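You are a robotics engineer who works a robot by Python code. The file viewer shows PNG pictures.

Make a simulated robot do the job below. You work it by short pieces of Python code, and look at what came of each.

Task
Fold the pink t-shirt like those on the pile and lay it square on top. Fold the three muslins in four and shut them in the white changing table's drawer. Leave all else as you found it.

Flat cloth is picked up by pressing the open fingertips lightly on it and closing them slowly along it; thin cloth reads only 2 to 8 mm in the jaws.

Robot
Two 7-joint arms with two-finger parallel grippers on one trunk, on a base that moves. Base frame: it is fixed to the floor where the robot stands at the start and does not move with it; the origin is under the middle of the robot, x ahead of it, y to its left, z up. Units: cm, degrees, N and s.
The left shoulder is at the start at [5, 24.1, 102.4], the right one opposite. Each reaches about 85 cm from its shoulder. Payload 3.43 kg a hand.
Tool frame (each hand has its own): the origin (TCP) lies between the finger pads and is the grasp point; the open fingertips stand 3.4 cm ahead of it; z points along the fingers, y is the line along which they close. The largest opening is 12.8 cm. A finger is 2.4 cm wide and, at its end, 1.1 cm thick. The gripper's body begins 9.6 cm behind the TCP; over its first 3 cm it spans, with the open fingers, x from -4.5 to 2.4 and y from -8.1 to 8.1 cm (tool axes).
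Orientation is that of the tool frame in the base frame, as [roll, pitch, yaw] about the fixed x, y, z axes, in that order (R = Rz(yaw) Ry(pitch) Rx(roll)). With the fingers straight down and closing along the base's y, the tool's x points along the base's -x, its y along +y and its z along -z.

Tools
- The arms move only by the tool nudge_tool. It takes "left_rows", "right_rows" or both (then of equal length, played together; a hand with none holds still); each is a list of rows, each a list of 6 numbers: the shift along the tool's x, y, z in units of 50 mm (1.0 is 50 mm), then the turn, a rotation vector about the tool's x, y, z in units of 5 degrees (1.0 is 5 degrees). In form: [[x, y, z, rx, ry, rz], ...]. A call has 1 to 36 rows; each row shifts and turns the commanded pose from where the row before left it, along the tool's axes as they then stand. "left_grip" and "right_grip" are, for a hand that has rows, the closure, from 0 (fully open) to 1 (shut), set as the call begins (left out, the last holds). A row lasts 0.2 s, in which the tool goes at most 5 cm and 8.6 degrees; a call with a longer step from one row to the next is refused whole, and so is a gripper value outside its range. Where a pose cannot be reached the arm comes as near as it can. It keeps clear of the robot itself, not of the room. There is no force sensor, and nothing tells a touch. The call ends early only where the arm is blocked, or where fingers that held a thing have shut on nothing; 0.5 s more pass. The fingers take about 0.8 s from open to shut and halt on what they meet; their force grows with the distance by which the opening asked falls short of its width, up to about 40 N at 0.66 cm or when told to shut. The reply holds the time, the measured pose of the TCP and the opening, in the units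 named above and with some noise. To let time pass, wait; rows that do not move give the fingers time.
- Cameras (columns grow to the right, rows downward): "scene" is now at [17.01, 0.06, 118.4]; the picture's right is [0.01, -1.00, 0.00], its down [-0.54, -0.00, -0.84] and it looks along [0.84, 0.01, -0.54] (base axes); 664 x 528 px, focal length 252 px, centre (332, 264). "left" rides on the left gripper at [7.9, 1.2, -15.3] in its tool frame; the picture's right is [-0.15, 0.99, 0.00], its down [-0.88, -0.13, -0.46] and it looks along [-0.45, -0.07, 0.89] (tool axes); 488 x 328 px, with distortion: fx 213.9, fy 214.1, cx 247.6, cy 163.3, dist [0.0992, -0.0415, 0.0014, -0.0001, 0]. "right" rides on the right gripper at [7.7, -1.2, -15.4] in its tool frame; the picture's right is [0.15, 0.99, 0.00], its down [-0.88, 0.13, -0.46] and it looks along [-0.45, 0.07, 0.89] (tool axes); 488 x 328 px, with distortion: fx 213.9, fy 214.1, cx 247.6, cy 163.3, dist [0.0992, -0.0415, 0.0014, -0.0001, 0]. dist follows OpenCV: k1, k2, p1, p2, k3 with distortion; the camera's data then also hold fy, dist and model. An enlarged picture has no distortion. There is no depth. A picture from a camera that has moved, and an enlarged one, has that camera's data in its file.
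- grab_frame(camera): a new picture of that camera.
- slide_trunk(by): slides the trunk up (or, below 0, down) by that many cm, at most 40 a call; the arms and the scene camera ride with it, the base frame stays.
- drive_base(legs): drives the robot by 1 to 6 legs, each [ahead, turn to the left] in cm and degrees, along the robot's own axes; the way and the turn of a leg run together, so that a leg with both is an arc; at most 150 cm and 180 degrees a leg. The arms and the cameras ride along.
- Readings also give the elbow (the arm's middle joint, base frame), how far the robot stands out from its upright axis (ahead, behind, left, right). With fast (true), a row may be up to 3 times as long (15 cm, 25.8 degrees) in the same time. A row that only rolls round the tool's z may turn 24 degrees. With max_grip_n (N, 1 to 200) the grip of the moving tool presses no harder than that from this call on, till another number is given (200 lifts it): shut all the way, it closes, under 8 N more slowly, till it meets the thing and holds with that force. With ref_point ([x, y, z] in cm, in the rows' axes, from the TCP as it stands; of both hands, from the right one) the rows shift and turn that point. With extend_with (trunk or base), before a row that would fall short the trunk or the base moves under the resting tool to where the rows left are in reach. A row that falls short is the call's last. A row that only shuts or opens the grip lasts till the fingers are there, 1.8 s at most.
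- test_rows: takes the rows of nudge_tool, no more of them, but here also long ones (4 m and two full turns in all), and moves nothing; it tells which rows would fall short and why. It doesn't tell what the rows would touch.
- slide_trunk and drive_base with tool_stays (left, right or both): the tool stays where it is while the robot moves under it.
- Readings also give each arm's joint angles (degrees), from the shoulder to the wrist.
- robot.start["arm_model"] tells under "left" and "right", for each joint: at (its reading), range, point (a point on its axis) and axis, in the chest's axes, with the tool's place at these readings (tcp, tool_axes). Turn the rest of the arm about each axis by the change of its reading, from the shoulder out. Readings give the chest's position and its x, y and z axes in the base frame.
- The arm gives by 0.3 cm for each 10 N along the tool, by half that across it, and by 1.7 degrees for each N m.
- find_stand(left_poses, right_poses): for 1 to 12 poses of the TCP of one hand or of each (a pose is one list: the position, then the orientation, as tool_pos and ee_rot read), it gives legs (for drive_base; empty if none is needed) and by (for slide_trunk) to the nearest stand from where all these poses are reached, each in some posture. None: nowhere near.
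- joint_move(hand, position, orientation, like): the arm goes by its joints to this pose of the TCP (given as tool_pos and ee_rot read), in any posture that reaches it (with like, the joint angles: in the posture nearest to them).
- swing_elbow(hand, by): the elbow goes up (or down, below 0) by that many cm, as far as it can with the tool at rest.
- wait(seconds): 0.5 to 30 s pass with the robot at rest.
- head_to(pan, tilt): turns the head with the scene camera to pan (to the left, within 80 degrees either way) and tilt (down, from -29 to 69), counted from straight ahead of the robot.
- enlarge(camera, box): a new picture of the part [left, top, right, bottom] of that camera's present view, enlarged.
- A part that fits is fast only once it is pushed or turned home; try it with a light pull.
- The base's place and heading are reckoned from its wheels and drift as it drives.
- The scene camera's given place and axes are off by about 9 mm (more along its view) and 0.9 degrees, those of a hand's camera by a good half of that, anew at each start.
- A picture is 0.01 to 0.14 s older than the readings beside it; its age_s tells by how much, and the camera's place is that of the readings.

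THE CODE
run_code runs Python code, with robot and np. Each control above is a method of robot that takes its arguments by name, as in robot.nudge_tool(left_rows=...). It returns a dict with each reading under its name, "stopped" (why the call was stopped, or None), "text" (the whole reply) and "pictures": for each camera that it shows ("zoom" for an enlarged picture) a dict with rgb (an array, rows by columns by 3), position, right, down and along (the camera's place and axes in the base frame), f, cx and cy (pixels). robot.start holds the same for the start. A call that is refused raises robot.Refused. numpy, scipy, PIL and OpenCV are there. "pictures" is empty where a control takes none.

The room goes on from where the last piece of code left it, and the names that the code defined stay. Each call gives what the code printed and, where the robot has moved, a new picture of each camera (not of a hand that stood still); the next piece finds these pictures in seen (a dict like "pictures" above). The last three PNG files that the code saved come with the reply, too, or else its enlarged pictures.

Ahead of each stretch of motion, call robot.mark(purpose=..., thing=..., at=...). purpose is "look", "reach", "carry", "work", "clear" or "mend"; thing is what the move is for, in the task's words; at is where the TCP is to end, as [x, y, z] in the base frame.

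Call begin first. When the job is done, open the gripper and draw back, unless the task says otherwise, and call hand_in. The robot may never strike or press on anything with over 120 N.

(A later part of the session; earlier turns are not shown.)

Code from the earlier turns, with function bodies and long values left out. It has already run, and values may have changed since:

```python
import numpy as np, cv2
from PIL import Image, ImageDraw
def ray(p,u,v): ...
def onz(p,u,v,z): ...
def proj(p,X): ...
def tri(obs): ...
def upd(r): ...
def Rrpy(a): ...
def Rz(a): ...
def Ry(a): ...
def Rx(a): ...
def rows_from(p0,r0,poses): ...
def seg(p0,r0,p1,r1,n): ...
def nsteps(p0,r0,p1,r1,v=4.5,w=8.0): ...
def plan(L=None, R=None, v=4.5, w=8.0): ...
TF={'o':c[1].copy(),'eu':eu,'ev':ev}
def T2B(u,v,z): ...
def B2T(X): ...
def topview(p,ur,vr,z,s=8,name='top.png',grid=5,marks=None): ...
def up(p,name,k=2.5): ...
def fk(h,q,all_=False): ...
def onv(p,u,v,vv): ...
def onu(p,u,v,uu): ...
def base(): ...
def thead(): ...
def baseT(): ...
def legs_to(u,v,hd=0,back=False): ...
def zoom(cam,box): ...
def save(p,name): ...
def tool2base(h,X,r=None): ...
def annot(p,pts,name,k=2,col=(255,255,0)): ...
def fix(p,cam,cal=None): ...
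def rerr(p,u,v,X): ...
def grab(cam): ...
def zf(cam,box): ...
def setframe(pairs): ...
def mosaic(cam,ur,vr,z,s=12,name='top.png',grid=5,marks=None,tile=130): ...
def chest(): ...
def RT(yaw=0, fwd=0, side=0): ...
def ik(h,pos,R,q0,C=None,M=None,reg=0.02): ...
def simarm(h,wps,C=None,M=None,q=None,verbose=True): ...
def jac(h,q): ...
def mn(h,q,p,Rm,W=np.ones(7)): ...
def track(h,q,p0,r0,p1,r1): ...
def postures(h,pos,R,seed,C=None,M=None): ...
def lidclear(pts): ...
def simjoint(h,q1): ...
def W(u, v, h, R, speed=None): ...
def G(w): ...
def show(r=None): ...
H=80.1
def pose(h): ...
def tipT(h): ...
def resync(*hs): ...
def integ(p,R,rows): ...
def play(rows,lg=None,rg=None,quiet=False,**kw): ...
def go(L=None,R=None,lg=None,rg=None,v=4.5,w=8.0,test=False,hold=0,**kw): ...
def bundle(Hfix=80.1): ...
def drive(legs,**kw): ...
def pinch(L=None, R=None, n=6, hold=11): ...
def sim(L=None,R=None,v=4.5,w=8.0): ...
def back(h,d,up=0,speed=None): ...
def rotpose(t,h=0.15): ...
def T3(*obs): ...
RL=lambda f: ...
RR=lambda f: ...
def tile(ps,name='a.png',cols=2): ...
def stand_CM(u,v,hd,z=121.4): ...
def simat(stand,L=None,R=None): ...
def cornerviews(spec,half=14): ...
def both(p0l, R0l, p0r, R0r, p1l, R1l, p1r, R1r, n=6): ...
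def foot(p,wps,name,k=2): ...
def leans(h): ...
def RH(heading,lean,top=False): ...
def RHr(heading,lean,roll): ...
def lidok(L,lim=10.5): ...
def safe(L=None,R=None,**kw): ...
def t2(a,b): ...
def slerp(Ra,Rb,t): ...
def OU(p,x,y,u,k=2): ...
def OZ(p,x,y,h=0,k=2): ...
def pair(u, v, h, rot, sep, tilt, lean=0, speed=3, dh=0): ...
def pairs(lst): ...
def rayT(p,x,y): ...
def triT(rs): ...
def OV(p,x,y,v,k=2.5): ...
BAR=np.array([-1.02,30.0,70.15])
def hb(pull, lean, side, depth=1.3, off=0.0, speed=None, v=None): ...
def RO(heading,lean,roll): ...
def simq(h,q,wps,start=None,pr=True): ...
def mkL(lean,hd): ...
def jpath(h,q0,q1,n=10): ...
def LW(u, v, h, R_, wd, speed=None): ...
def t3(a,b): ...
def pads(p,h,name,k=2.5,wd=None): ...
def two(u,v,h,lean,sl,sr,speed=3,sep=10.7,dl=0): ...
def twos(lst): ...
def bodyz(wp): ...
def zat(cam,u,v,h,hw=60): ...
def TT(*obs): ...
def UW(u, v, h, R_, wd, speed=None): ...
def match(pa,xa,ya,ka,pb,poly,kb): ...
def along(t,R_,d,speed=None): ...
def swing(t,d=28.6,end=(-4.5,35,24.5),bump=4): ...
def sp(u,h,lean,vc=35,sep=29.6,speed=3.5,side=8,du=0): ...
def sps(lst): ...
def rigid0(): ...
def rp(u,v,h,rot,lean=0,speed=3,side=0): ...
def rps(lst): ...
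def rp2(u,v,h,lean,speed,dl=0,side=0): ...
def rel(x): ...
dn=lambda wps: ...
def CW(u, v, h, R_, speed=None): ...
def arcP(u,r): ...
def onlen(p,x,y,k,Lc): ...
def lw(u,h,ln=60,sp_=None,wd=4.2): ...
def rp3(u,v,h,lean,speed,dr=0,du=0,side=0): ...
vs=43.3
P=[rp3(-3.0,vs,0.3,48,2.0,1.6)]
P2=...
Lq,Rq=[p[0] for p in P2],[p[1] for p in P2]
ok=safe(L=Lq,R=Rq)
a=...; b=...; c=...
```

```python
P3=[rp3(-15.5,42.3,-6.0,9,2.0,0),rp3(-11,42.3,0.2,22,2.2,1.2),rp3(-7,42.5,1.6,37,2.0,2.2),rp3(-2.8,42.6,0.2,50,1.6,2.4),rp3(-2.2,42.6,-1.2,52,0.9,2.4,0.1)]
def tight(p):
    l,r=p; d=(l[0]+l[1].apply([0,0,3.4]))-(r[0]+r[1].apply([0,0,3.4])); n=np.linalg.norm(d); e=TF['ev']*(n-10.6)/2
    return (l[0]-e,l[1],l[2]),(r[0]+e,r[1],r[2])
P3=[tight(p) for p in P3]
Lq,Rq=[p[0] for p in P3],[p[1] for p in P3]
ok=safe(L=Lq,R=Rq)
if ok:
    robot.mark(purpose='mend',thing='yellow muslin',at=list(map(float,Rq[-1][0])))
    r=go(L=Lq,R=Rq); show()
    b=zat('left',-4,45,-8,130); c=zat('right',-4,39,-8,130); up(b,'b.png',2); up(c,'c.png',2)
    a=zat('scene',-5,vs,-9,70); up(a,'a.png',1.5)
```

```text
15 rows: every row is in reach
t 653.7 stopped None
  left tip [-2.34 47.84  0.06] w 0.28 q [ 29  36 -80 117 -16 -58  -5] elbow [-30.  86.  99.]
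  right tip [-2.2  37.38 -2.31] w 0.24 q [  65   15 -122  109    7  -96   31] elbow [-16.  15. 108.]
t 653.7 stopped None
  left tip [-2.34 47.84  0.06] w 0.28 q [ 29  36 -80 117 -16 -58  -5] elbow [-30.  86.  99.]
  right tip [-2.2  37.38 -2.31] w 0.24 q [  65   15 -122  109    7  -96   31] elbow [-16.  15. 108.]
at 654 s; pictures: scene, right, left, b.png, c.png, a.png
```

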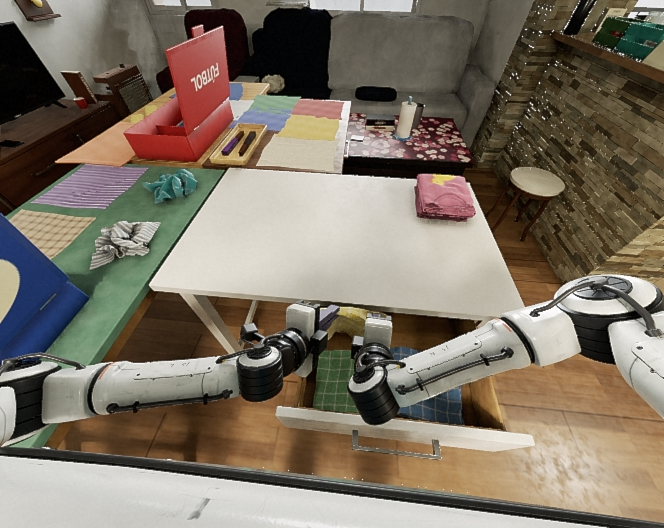

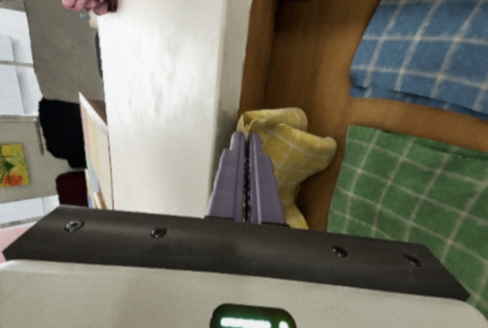

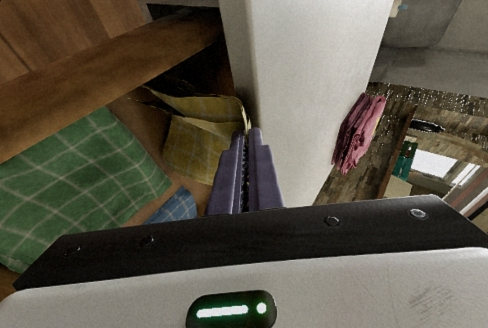

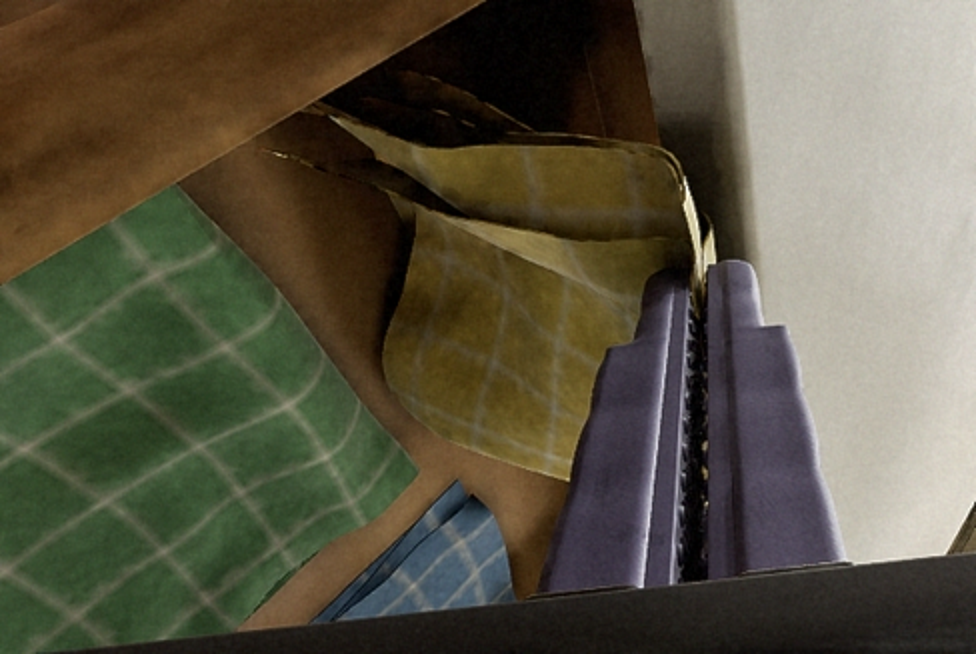

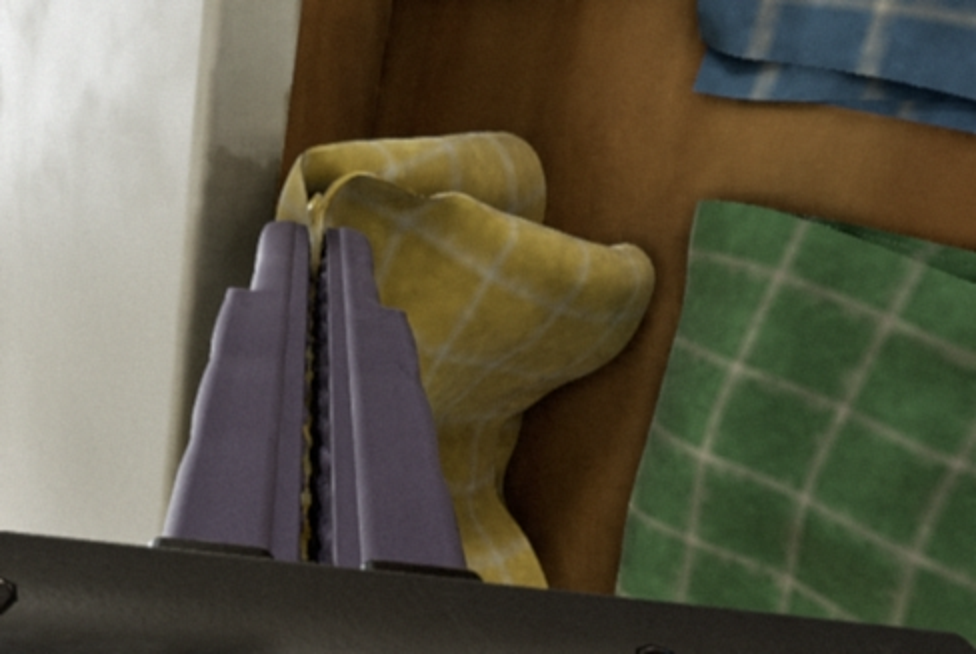

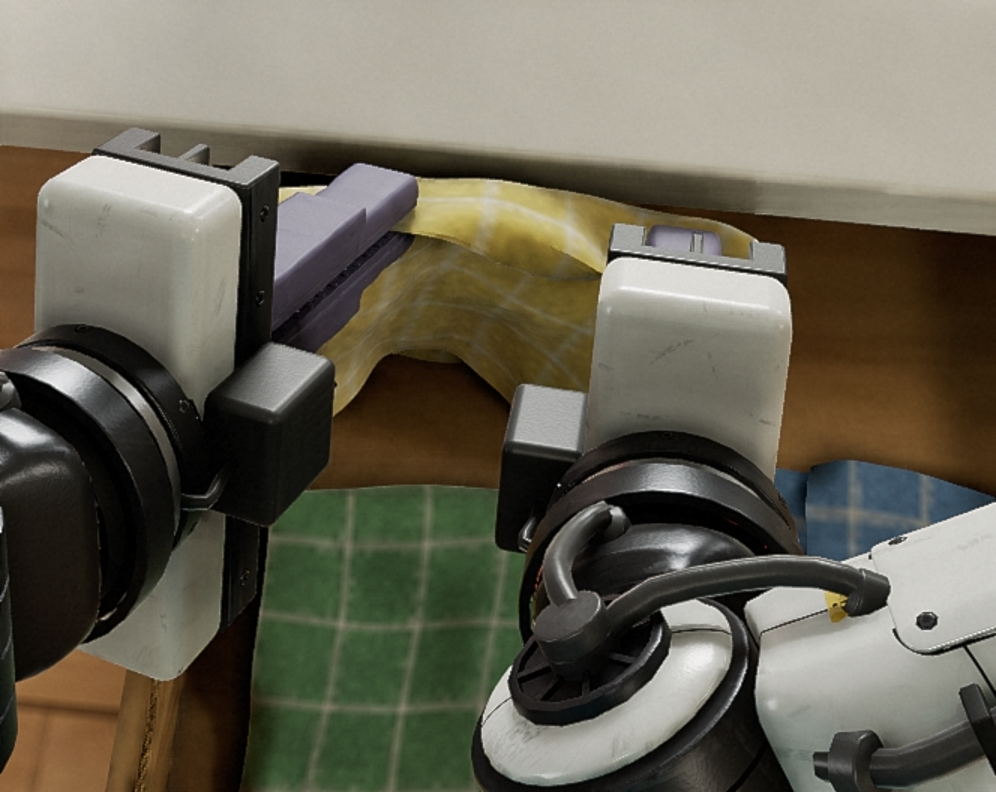

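```python
print('near fold corner',TT((c,652,270,2),(b,392,395,2)))
print('mid bottom',TT((c,505,480,2),(b,415,225,2),(a,400,355,1.5)))
for h in (-14,-15,-15.9): print(h,'hem corners',OZ(b,262,151,h,2),OZ(b,305,108,h,2),'fold',OZ(c,652,270,h,2),'far fold',OZ(c,545,200,h,2),'mid',OZ(a,400,355,h,1.5))
print('green',[OZ(c,x,y,-15.3,2) for x,y in ((700,202),(632,490))])
```

```text
near fold corner (array([ -4.1 ,  37.79, -16.09]), 0.23)
mid bottom (array([ -2.16,  46.41, -12.59]), 0.72)
-14 hem corners [-4.7 49.9] [-2.9 50.3] fold [-4.9 37.4] far fold [-0.4 36.2] mid [-1.4 47.1]
-15 hem corners [-4.3 49.4] [-2.4 49.9] fold [-4.4 37.6] far fold [ 0.3 36.3] mid [-0.9 47.1]
-15.9 hem corners [-3.9 49. ] [-2.  49.5] fold [-3.9 37.8] far fold [ 0.9 36.5] mid [-0.5 47.2]
green [array([-5.1, 35.1]), array([-5.8, 45.2])]
at 654 s; pictures: none, as the robot has not moved
```

```python
P4=[tight(rp3(-2.2,42.5,-0.25,52,0.8,1.0,0.1))]
robot.mark(purpose='mend',thing='yellow muslin',at=list(map(float,P4[-1][1][0])))
r=go(L=[p[0] for p in P4],R=[p[1] for p in P4]); show()
b=zat('left',-4,45,-8,130); c=zat('right',-4,39,-8,130); up(b,'b.png',2); up(c,'c.png',2)
a=zat('scene',-5,vs,-9,70); up(a,'a.png',1.5)
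```

```text
t 655.7 stopped None
  left tip [-2.3  47.84  0.3 ] w 0.24 q [ 30  36 -80 118 -15 -58  -6] elbow [-30.  86.  99.]
  right tip [-2.22 37.23 -0.71] w 0.24 q [  66   16 -121  112    8  -97   30] elbow [-15.  14. 108.]
t 655.7 stopped None
  left tip [-2.3  47.84  0.3 ] w 0.24 q [ 30  36 -80 118 -15 -58  -6] elbow [-30.  86.  99.]
  right tip [-2.22 37.23 -0.71] w 0.24 q [  66   16 -121  112    8  -97   30] elbow [-15.  14. 108.]
at 656 s; pictures: scene, right, b.png, c.png, a.png
```

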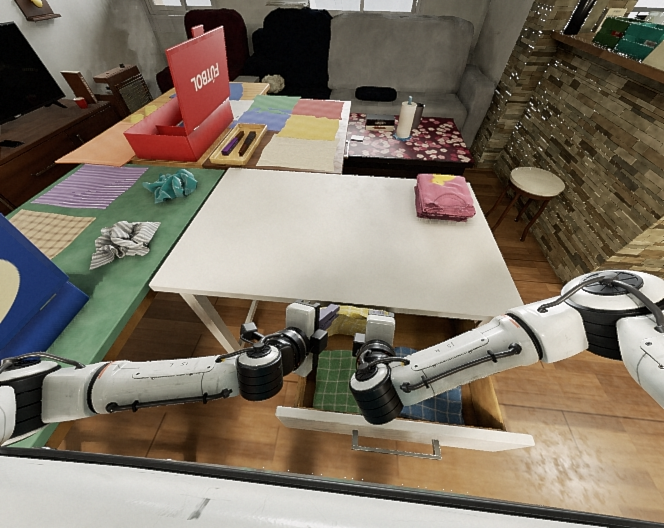

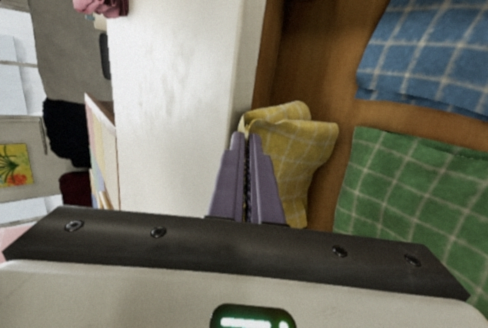

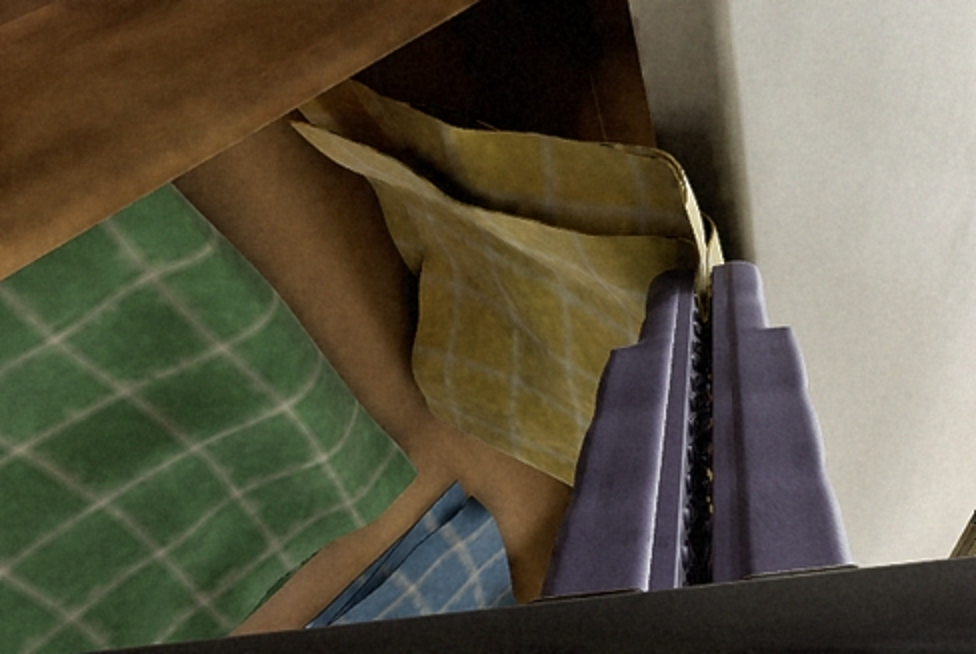

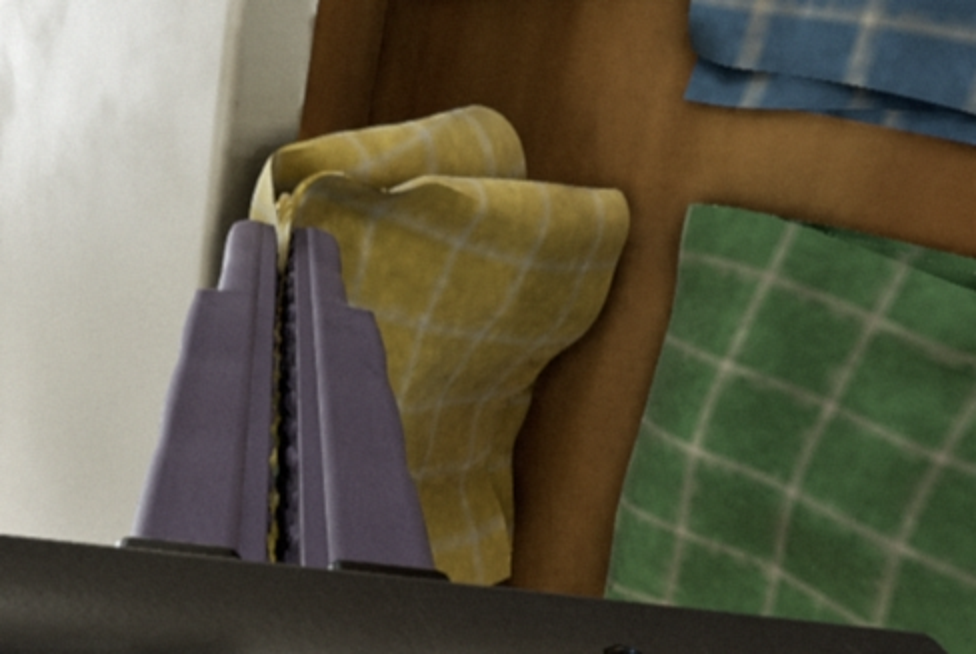

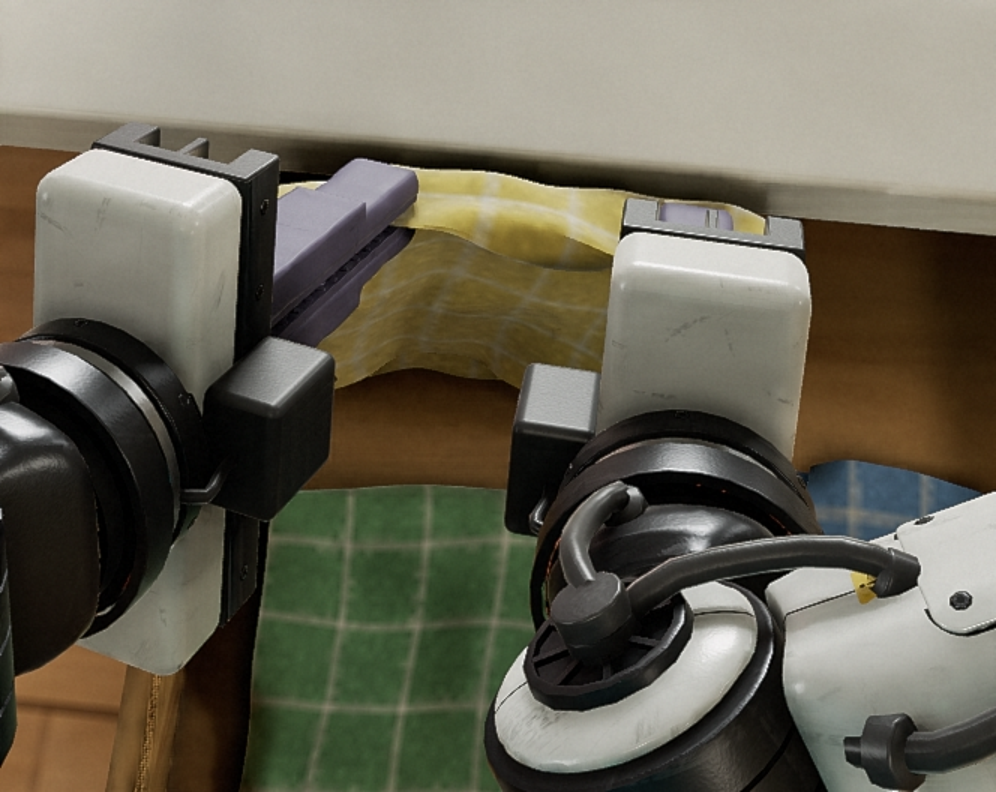

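```python
def lr(u,hl,hr,lean,speed,v=42.5): return tight(rp3(u,v,(hl+hr)/2,lean,speed,hl-hr))
P5=[lr(-2.25,-1.2,-2.5,52,0.8),lr(-5.4,-1.6,-3.2,44,1.4),lr(-8.6,-2.7,-4.0,33,1.6),lr(-11.85,-5.0,-5.9,22,1.6),lr(-15,-8.2,-8.8,11,1.6,42.4),lr(-17.2,-10.8,-11.0,5,1.4,42.3),lr(-18.0,-12.1,-12.2,3,1.0,42.3)]
Lq,Rq=[p[0] for p in P5],[p[1] for p in P5]
ok=safe(L=Lq,R=Rq); print(min(bodyz(w)[:,2].min() for w in Lq[3:]+Rq[3:]))
if ok:
    robot.mark(purpose='carry',thing='yellow muslin',at=list(map(float,Rq[-1][0])))
    r=go(L=Lq,R=Rq); show()
    b=zf('left',[90,10,440,240]); c=zf('right',[60,10,410,240]); up(b,'b.png',2); up(c,'c.png',2)
    a=zat('scene',-12,43,-14,60); up(a,'a.png',1.5)
```

```text
19 rows: every row is in reach
78.8
t 660.3 stopped None
  left tip [-18.02  47.78 -11.97] w 0.24 q [ 32  35 -81 110  39 -61 -16] elbow [-29.  85.  99.]
  right tip [-18.17  37.04 -12.11] w 0.24 q [  59   20 -111  105   50  -79    8] elbow [-17.  13. 106.]
t 660.3 stopped None
  left tip [-18.02  47.78 -11.97] w 0.24 q [ 32  35 -81 110  39 -61 -16] elbow [-29.  85.  99.]
  right tip [-18.17  37.04 -12.11] w 0.24 q [  59   20 -111  105   50  -79    8] elbow [-17.  13. 106.]
at 660 s; pictures: scene, right, left, b.png, c.png, a.png
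```

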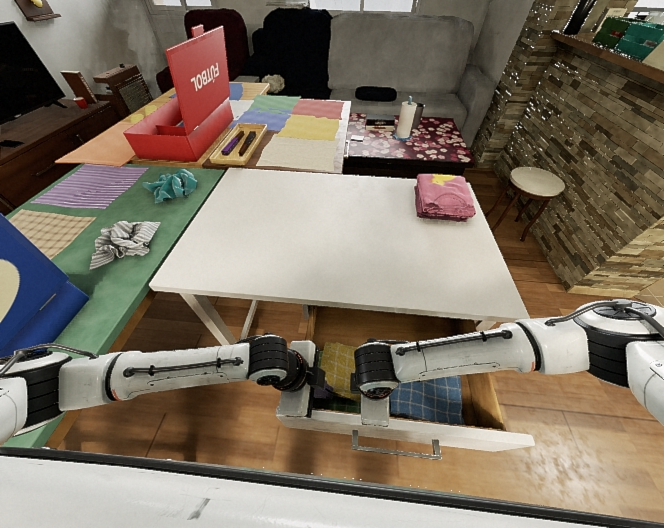

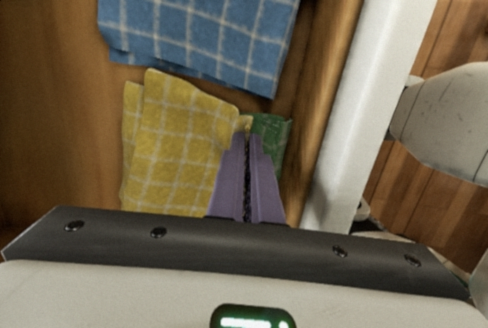

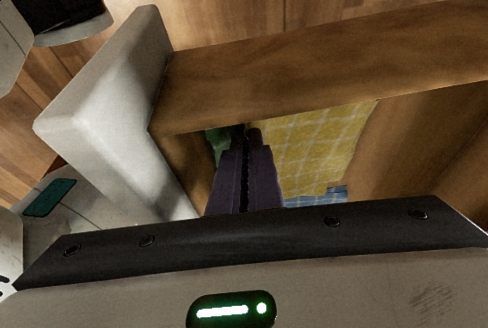

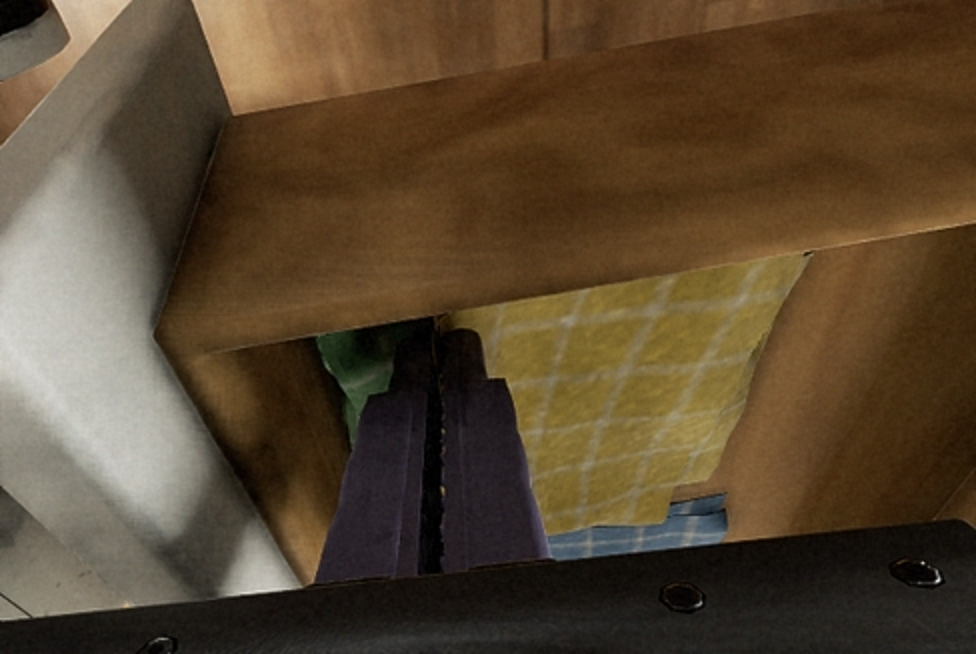

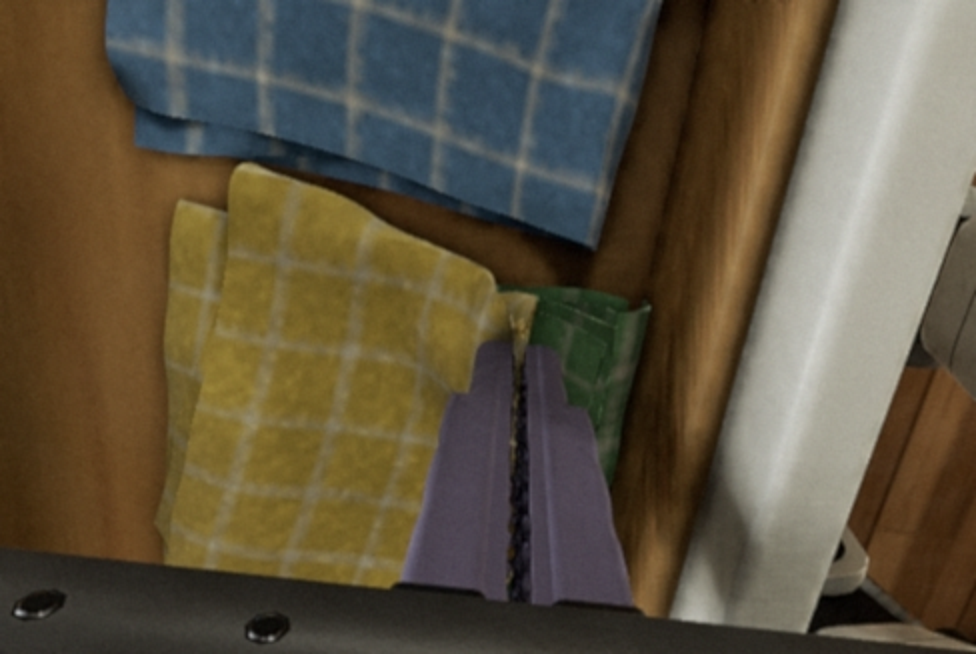

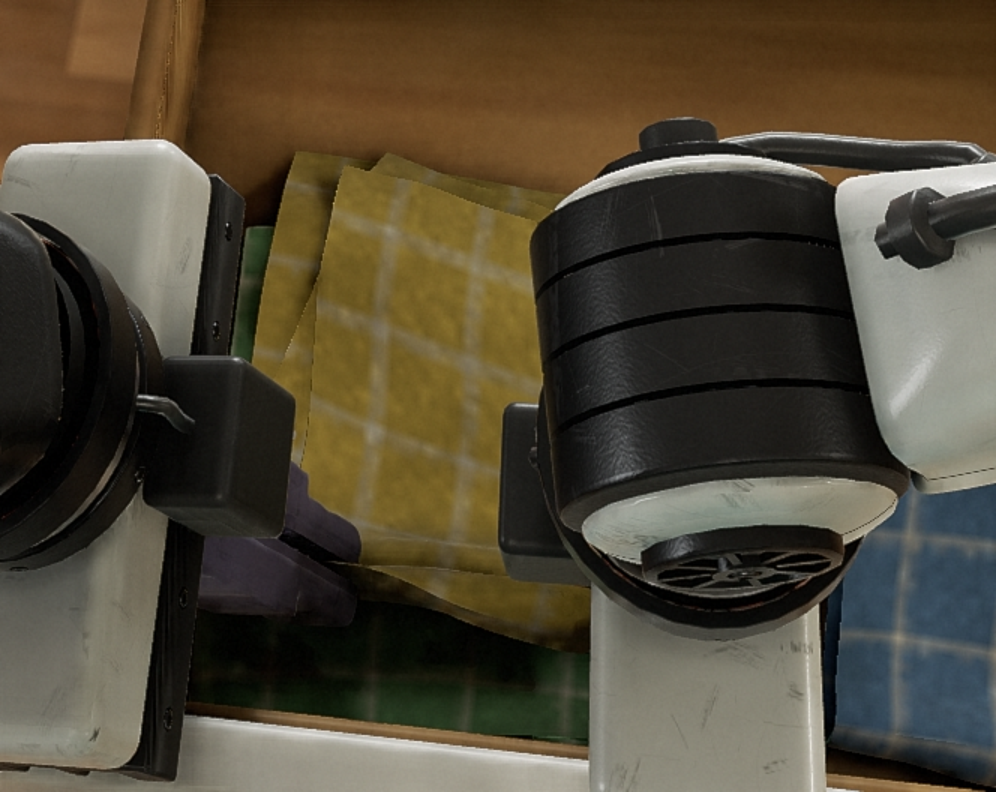

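```python
P6=[lr(-18.4,-10.4,-10.5,3,0.9,42.3),lr(-18.4,-7,-7,3,1.8,42.3),lr(-16,0,0,3,3,42.3)]
Lq,Rq=[p[0] for p in P6],[p[1] for p in P6]
ok=safe(L=Lq,R=Rq)
if ok:
    robot.mark(purpose='clear',thing='yellow muslin',at=list(map(float,Rq[-1][0])))
    r=play({'left':[[0.]*6]*2,'right':[[0.]*6]*2},G(2.5),G(2.5))
    r=go(L=Lq,R=Rq); show()
    b=zat('left',-13,43,-14,110); c=zat('right',-13,41,-14,110); up(b,'b.png',2); up(c,'c.png',2)
    a=zat('scene',-12,43,-14,60); up(a,'a.png',1.5)
```

```text
7 rows: every row is in reach
t 661.3 stopped None
  left tip [-18.02  47.79 -11.98] w 2.48 q [ 32  35 -81 110  39 -61 -16] elbow [-29.  85.  99.]
  right tip [-18.15  36.93 -12.11] w 2.48 q [  60   20 -111  106   49  -79    8] elbow [-18.  12. 106.]
t 663.2 stopped None
  left tip [-15.99  47.79   0.15] w 2.48 q [ 43  37 -75 124  52 -76 -11] elbow [-25.  86. 103.]
  right tip [-16.13  36.99   0.04] w 2.48 q [  72   23 -101  118   64  -90    8] elbow [-15.  11. 112.]
t 663.2 stopped None
  left tip [-15.99  47.79   0.15] w 2.48 q [ 43  37 -75 124  52 -76 -11] elbow [-25.  86. 103.]
  right tip [-16.13  36.99   0.04] w 2.48 q [  72   23 -101  118   64  -90    8] elbow [-15.  11. 112.]
at 663 s; pictures: scene, right, left, b.png, c.png, a.png
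```

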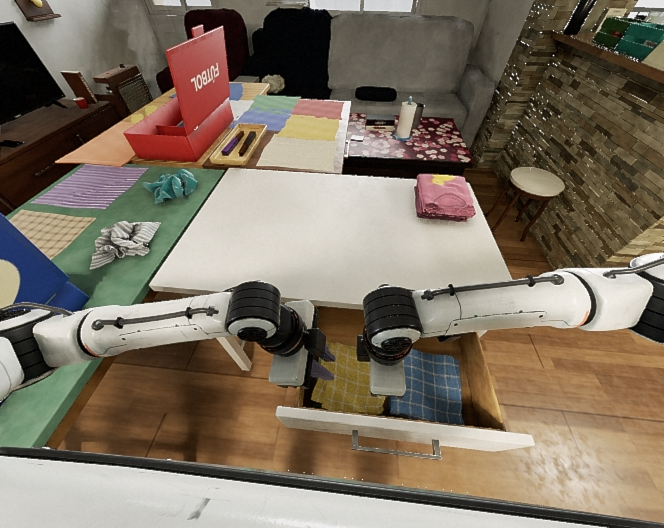

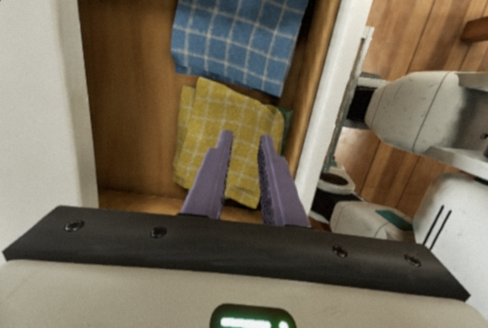

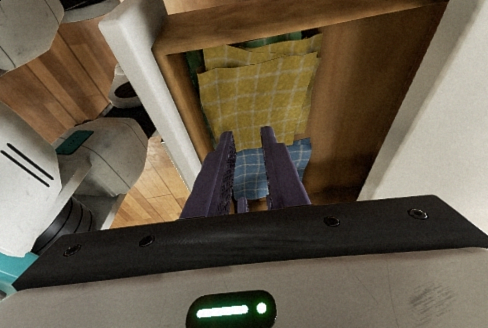

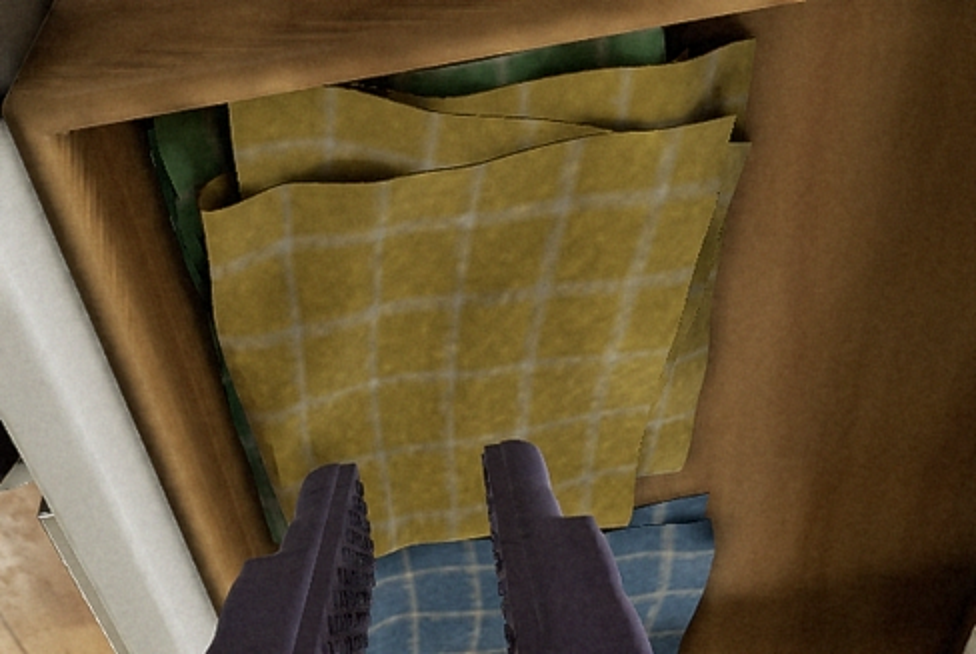

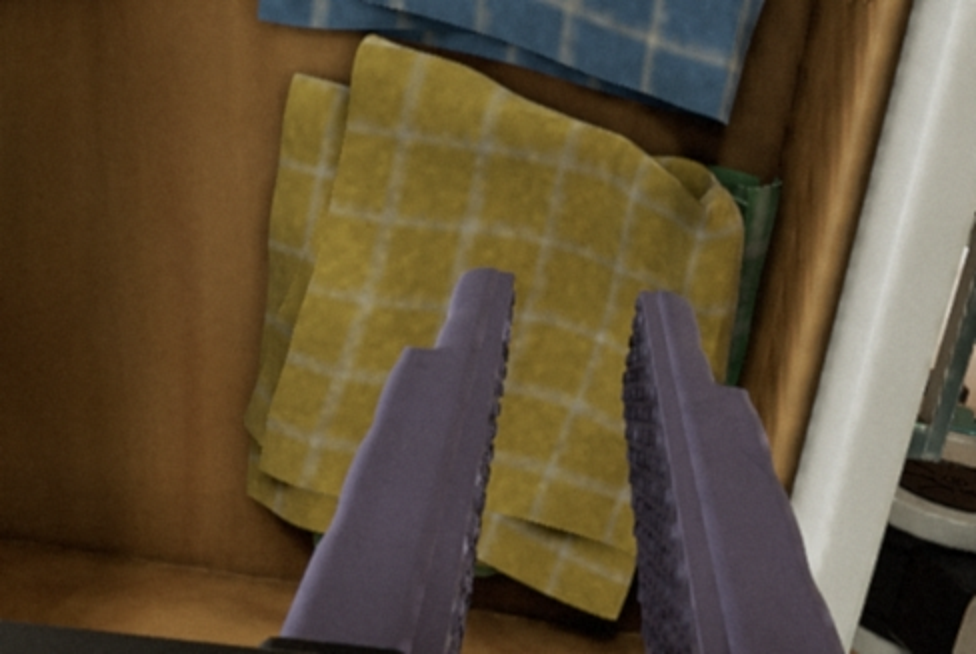

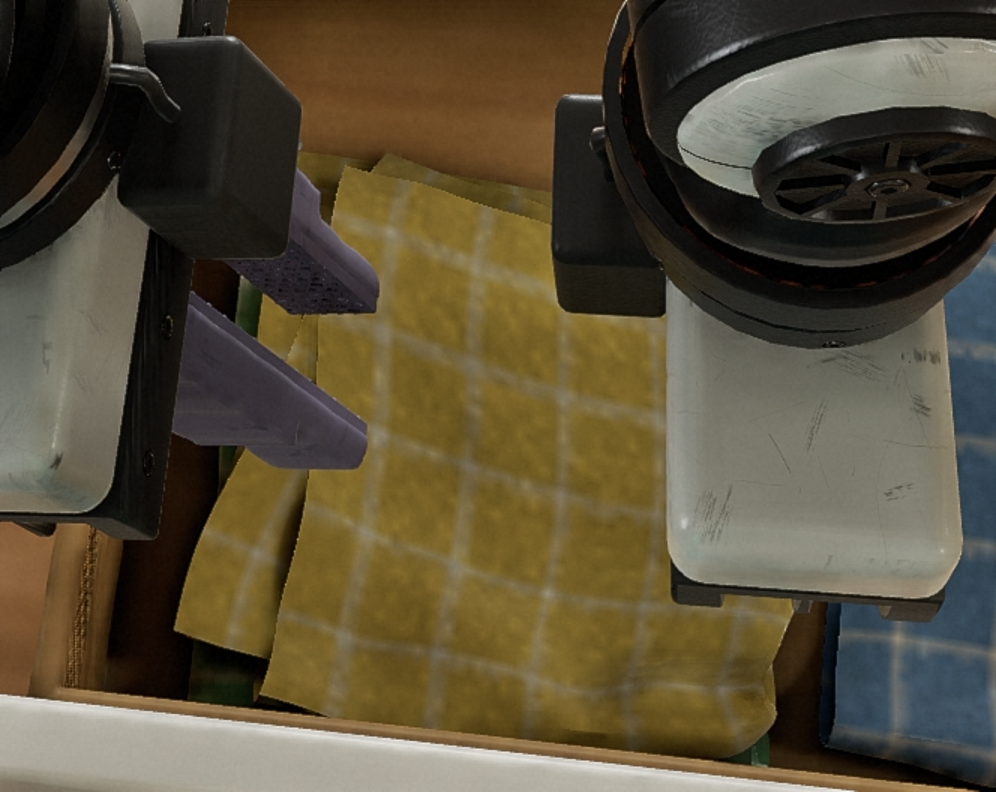

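```python
a=zat('scene',-28,33,-10,55); up(a,'a.png',1.5)
I=Image.open('a.png'); d=ImageDraw.Draw(I)
for pull,cx in ((27.25,(255,0,0)),):
    q=proj(a,[T2B(-0.88-pull,v,70.15) for v in (24.1,42)])*1.5; d.line([tuple(x) for x in q],fill=cx,width=1)
I.save('a.png')
print(BAR)
RA=[W(-20,35.5,3,RT(90,2,10),3),W(-27.5,30,-1.0,RT(90,-2,14),3),W(-28.2,31.5,-7.5,RT(90,1,10),2)]
LA=[W(-15,52,5,RT(270,8,-18),3),W(-13,58,9,RT(270,14,-14),3),W(-12,62,11,RT(270,18,-12),2)]
RB=[hb(27.25,2,8,2,0,1.2)]
RC=[hb(22,4,3,2,-.15,1.6),hb(14,12,0,2,-.15,2.0),hb(6,24,0,1.9,-.15,1.8),hb(1.5,27,0,1.6,-.15,1.2),hb(-0.15,27,0,1.5,-.15,0.6)]
sim(L=LA,R=RA+RB+RC); print(safe(L=LA,R=RA)); print(safe(R=RA+RB+RC))
```

```text
[-0.88 33.   70.15]
l [-15.5  53.1  88.3] q [ 48  43 -71 133  55 -82 -10] err 0.0 elbow [-25.  89. 106.] wrist [-19.  60. 111.] lid 15.1
l [-13.8  58.8  92.3] q [ 52  53 -67 139  58 -84 -13] err 0.0 elbow [-27.  93. 110.] wrist [-19.  65. 115.] lid 10.8
l [-13.   62.7  94.3] q [ 53  62 -64 142  60 -82 -17] err 0.0 elbow [-30.  96. 112.] wrist [-20.  68. 116.] lid 8.4
r [-20.1  34.9  86.4] q [ 70  45 -98 136  61 -75   4] err 0.0 elbow [-21.   1. 113.] wrist [-21.  31. 110.] 
r [-27.4  29.2  82.4] q [  61   63 -106  143   50  -64   -3] err 0.0 elbow [-29.  -5. 113.] wrist [-27.  23. 105.] 
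r [-28.3  30.9  75.9] q [  51   52 -110  135   33  -66    6] err 0.0 elbow [-27.  -2. 108.] wrist [-29.  27.  99.] 
r [-28.2  32.5  71.5] q [  47   44 -111  127   28  -66    9] err 0.0 elbow [-26.   1. 105.] wrist [-29.  29.  95.] 
r [-22.8  32.8  71.6] q [  51   39 -109  120   36  -71    6] err 0.0 elbow [-23.   3. 105.] wrist [-24.  32.  95.] 
r [-15.   33.   71.6] q [  55   35 -107  113   34  -71    4] err 0.0 elbow [-21.   5. 106.] wrist [-20.  33.  95.] 
r [-7.4 33.  71.6] q [  56   33 -106  105   24  -68    5] err 0.0 elbow [-21.   6. 106.] wrist [-17.  33.  93.] 
r [-3.1 33.  71.8] q [  57   31 -105  100   24  -64    3] err 0.0 elbow [-20.   7. 106.] wrist [-14.  33.  93.] 
r [-1.5 33.  71.9] q [  58   31 -105   97   26  -63    1] err 0.0 elbow [-19.   7. 106.] wrist [-12.  33.  93.] 
11 rows: every row is in reach
LID 8.400965057231383
False
35 rows: every row is in reach
True
at 663 s; pictures: scene, a.png
```

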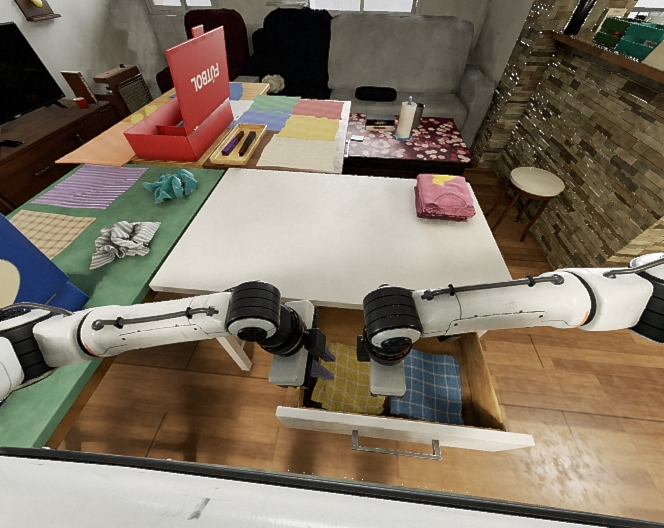

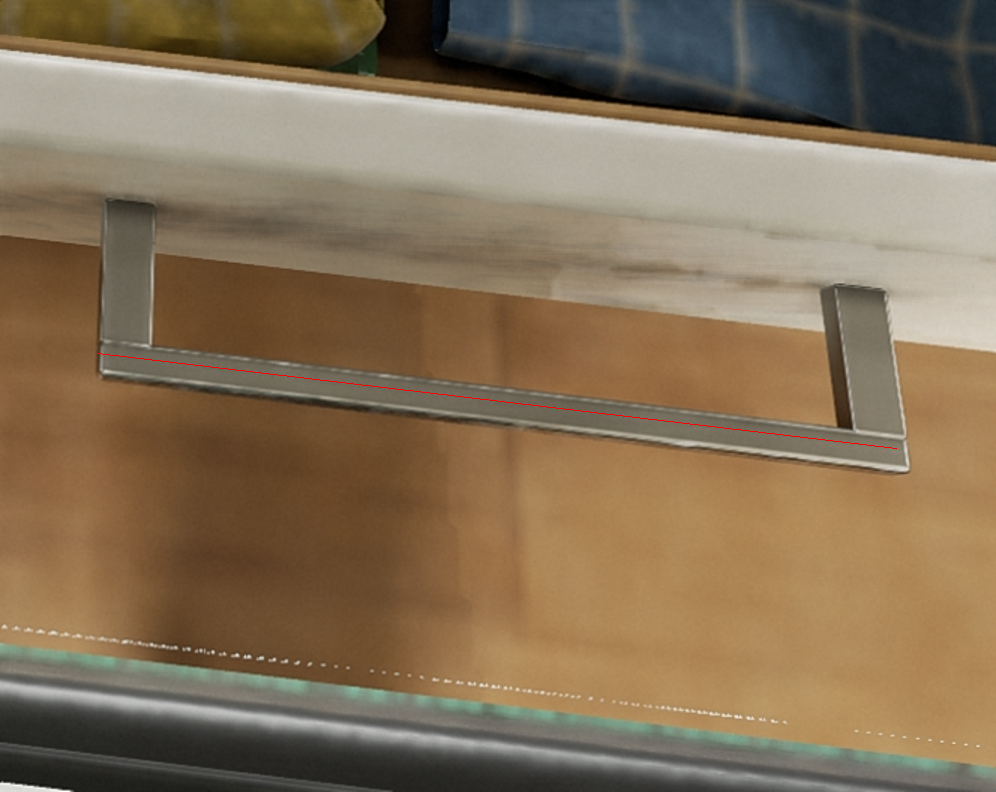

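```python
LA=[W(-14,50,5,RT(270,8,-18),2.5),W(-10,53,9,RT(270,14,-12),2),W(-8,54,11,RT(270,18,-8),1.5)]
sim(L=LA)
ok=safe(L=LA,R=RA)
if ok:
    robot.mark(purpose='reach',thing="changing table's drawer",at=list(map(float,RA[-1][0])))
    r=go(L=LA,R=RA,lg=G(6),rg=G(2.0)); show()
    c=zat('right',-28.1,33,-10,70); pads(c,'right','c.png',2)
    mosaic('scene',(-26,0),(8,58),H-14.5,s=18,name='top.png')
```

```text
l [-14.5  51.1  88.3] q [ 49  39 -72 129  55 -83 -10] err 0.0 elbow [-23.  87. 105.] wrist [-18.  58. 111.] lid 17.2
l [-10.8  53.7  92.3] q [ 56  39 -70 130  56 -91 -10] err 0.0 elbow [-22.  87. 108.] wrist [-16.  59. 115.] lid 16.7
l [-9.  54.5 94.3] q [ 60  37 -70 130  55 -96  -9] err 0.0 elbow [-20.  87. 109.] wrist [-16.  58. 117.] lid 17.0
11 rows: every row is in reach
t 666.4 stopped None
  left tip [-7.88 54.16 11.12] w 5.96 q [ 60  37 -69 130  55 -96  -9] elbow [-20.  87. 109.]
  right tip [-28.27  31.51  -7.36] w 1.96 q [  52   52 -110  136   33  -66    6] elbow [-27.  -2. 108.]
t 666.4 stopped None
  left tip [-7.88 54.16 11.12] w 5.96 q [ 60  37 -69 130  55 -96  -9] elbow [-20.  87. 109.]
  right tip [-28.27  31.51  -7.36] w 1.96 q [  52   52 -110  136   33  -66    6] elbow [-27.  -2. 108.]
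at 666 s; pictures: scene, right, left, c.png, top.png
```

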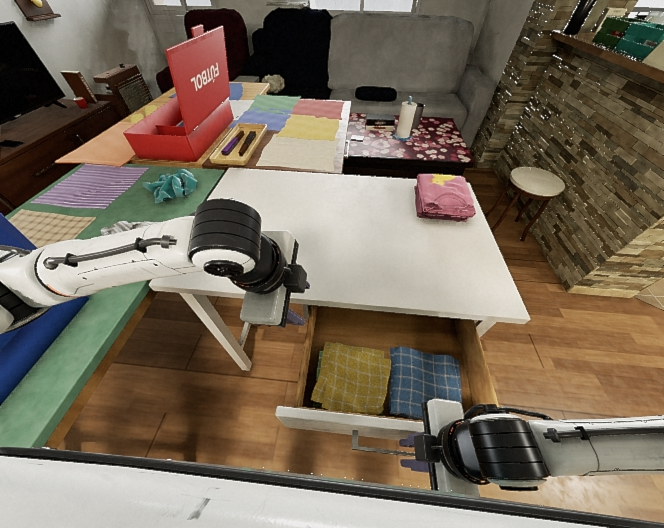

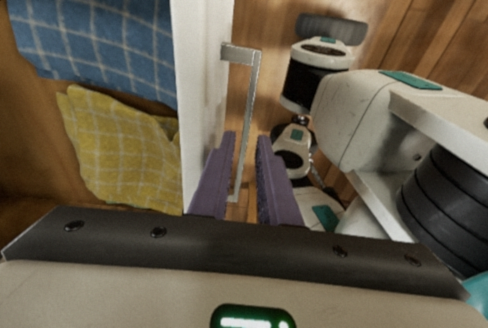

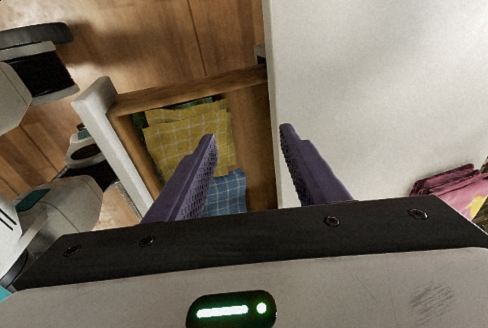

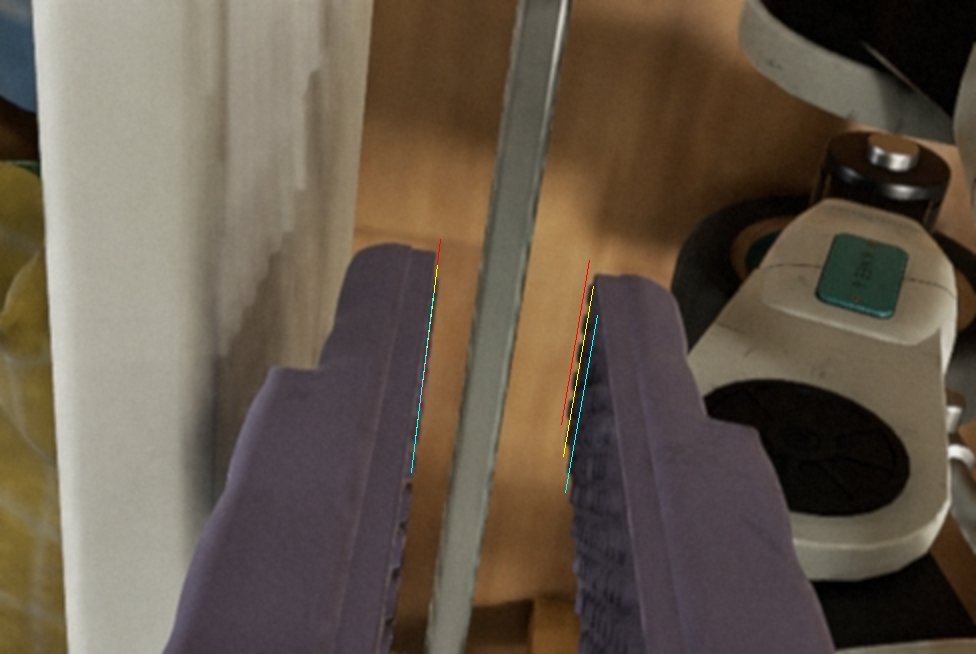

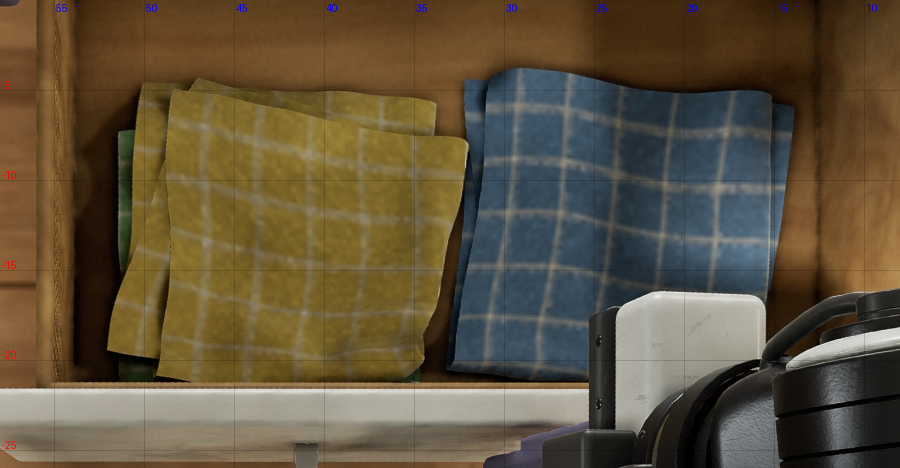

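```python
robot.mark(purpose='reach',thing="changing table's drawer",at=list(map(float,RB[-1][0])))
r=go(R=RB)
RC=[hb(26,2.5,7,2,0,0.8),hb(22,4,3,2,-.15,1.6),hb(14,12,0,2,-.15,2.0),hb(6,24,0,1.9,-.15,1.8),hb(1.5,27,0,1.6,-.15,1.2)]
robot.mark(purpose='work',thing="changing table's drawer",at=list(map(float,hb(0,27,0,1.5,-.15)[0])))
r=go(R=RC,rg=G(1.5),max_grip_n=25); show()
c=zat('right',-2,33,-10,110); pads(c,'right','c.png',2)
a=zat('scene',0,40,-6,90); up(a,'a.png',1.5)
```

```text
t 667.6 stopped None
  left tip [-7.88 54.17 11.12] w 5.96 q [ 60  37 -69 130  55 -96  -9] elbow [-20.  87. 109.]
  right tip [-28.18  33.07 -11.86] w 1.96 q [  47   44 -111  127   29  -66    8] elbow [-26.   1. 105.]
t 671.7 stopped None
  left tip [-7.88 54.16 11.12] w 5.96 q [ 60  37 -69 130  55 -96  -9] elbow [-20.  87. 109.]
  right tip [ -2.11  32.97 -11.6 ] w 1.56 q [  57   32 -106  100   24  -64    3] elbow [-20.   7. 106.]
t 671.7 stopped None
  left tip [-7.88 54.16 11.12] w 5.96 q [ 60  37 -69 130  55 -96  -9] elbow [-20.  87. 109.]
  right tip [ -2.11  32.97 -11.6 ] w 1.56 q [  57   32 -106  100   24  -64    3] elbow [-20.   7. 106.]
at 672 s; pictures: scene, right, c.png, a.png
```

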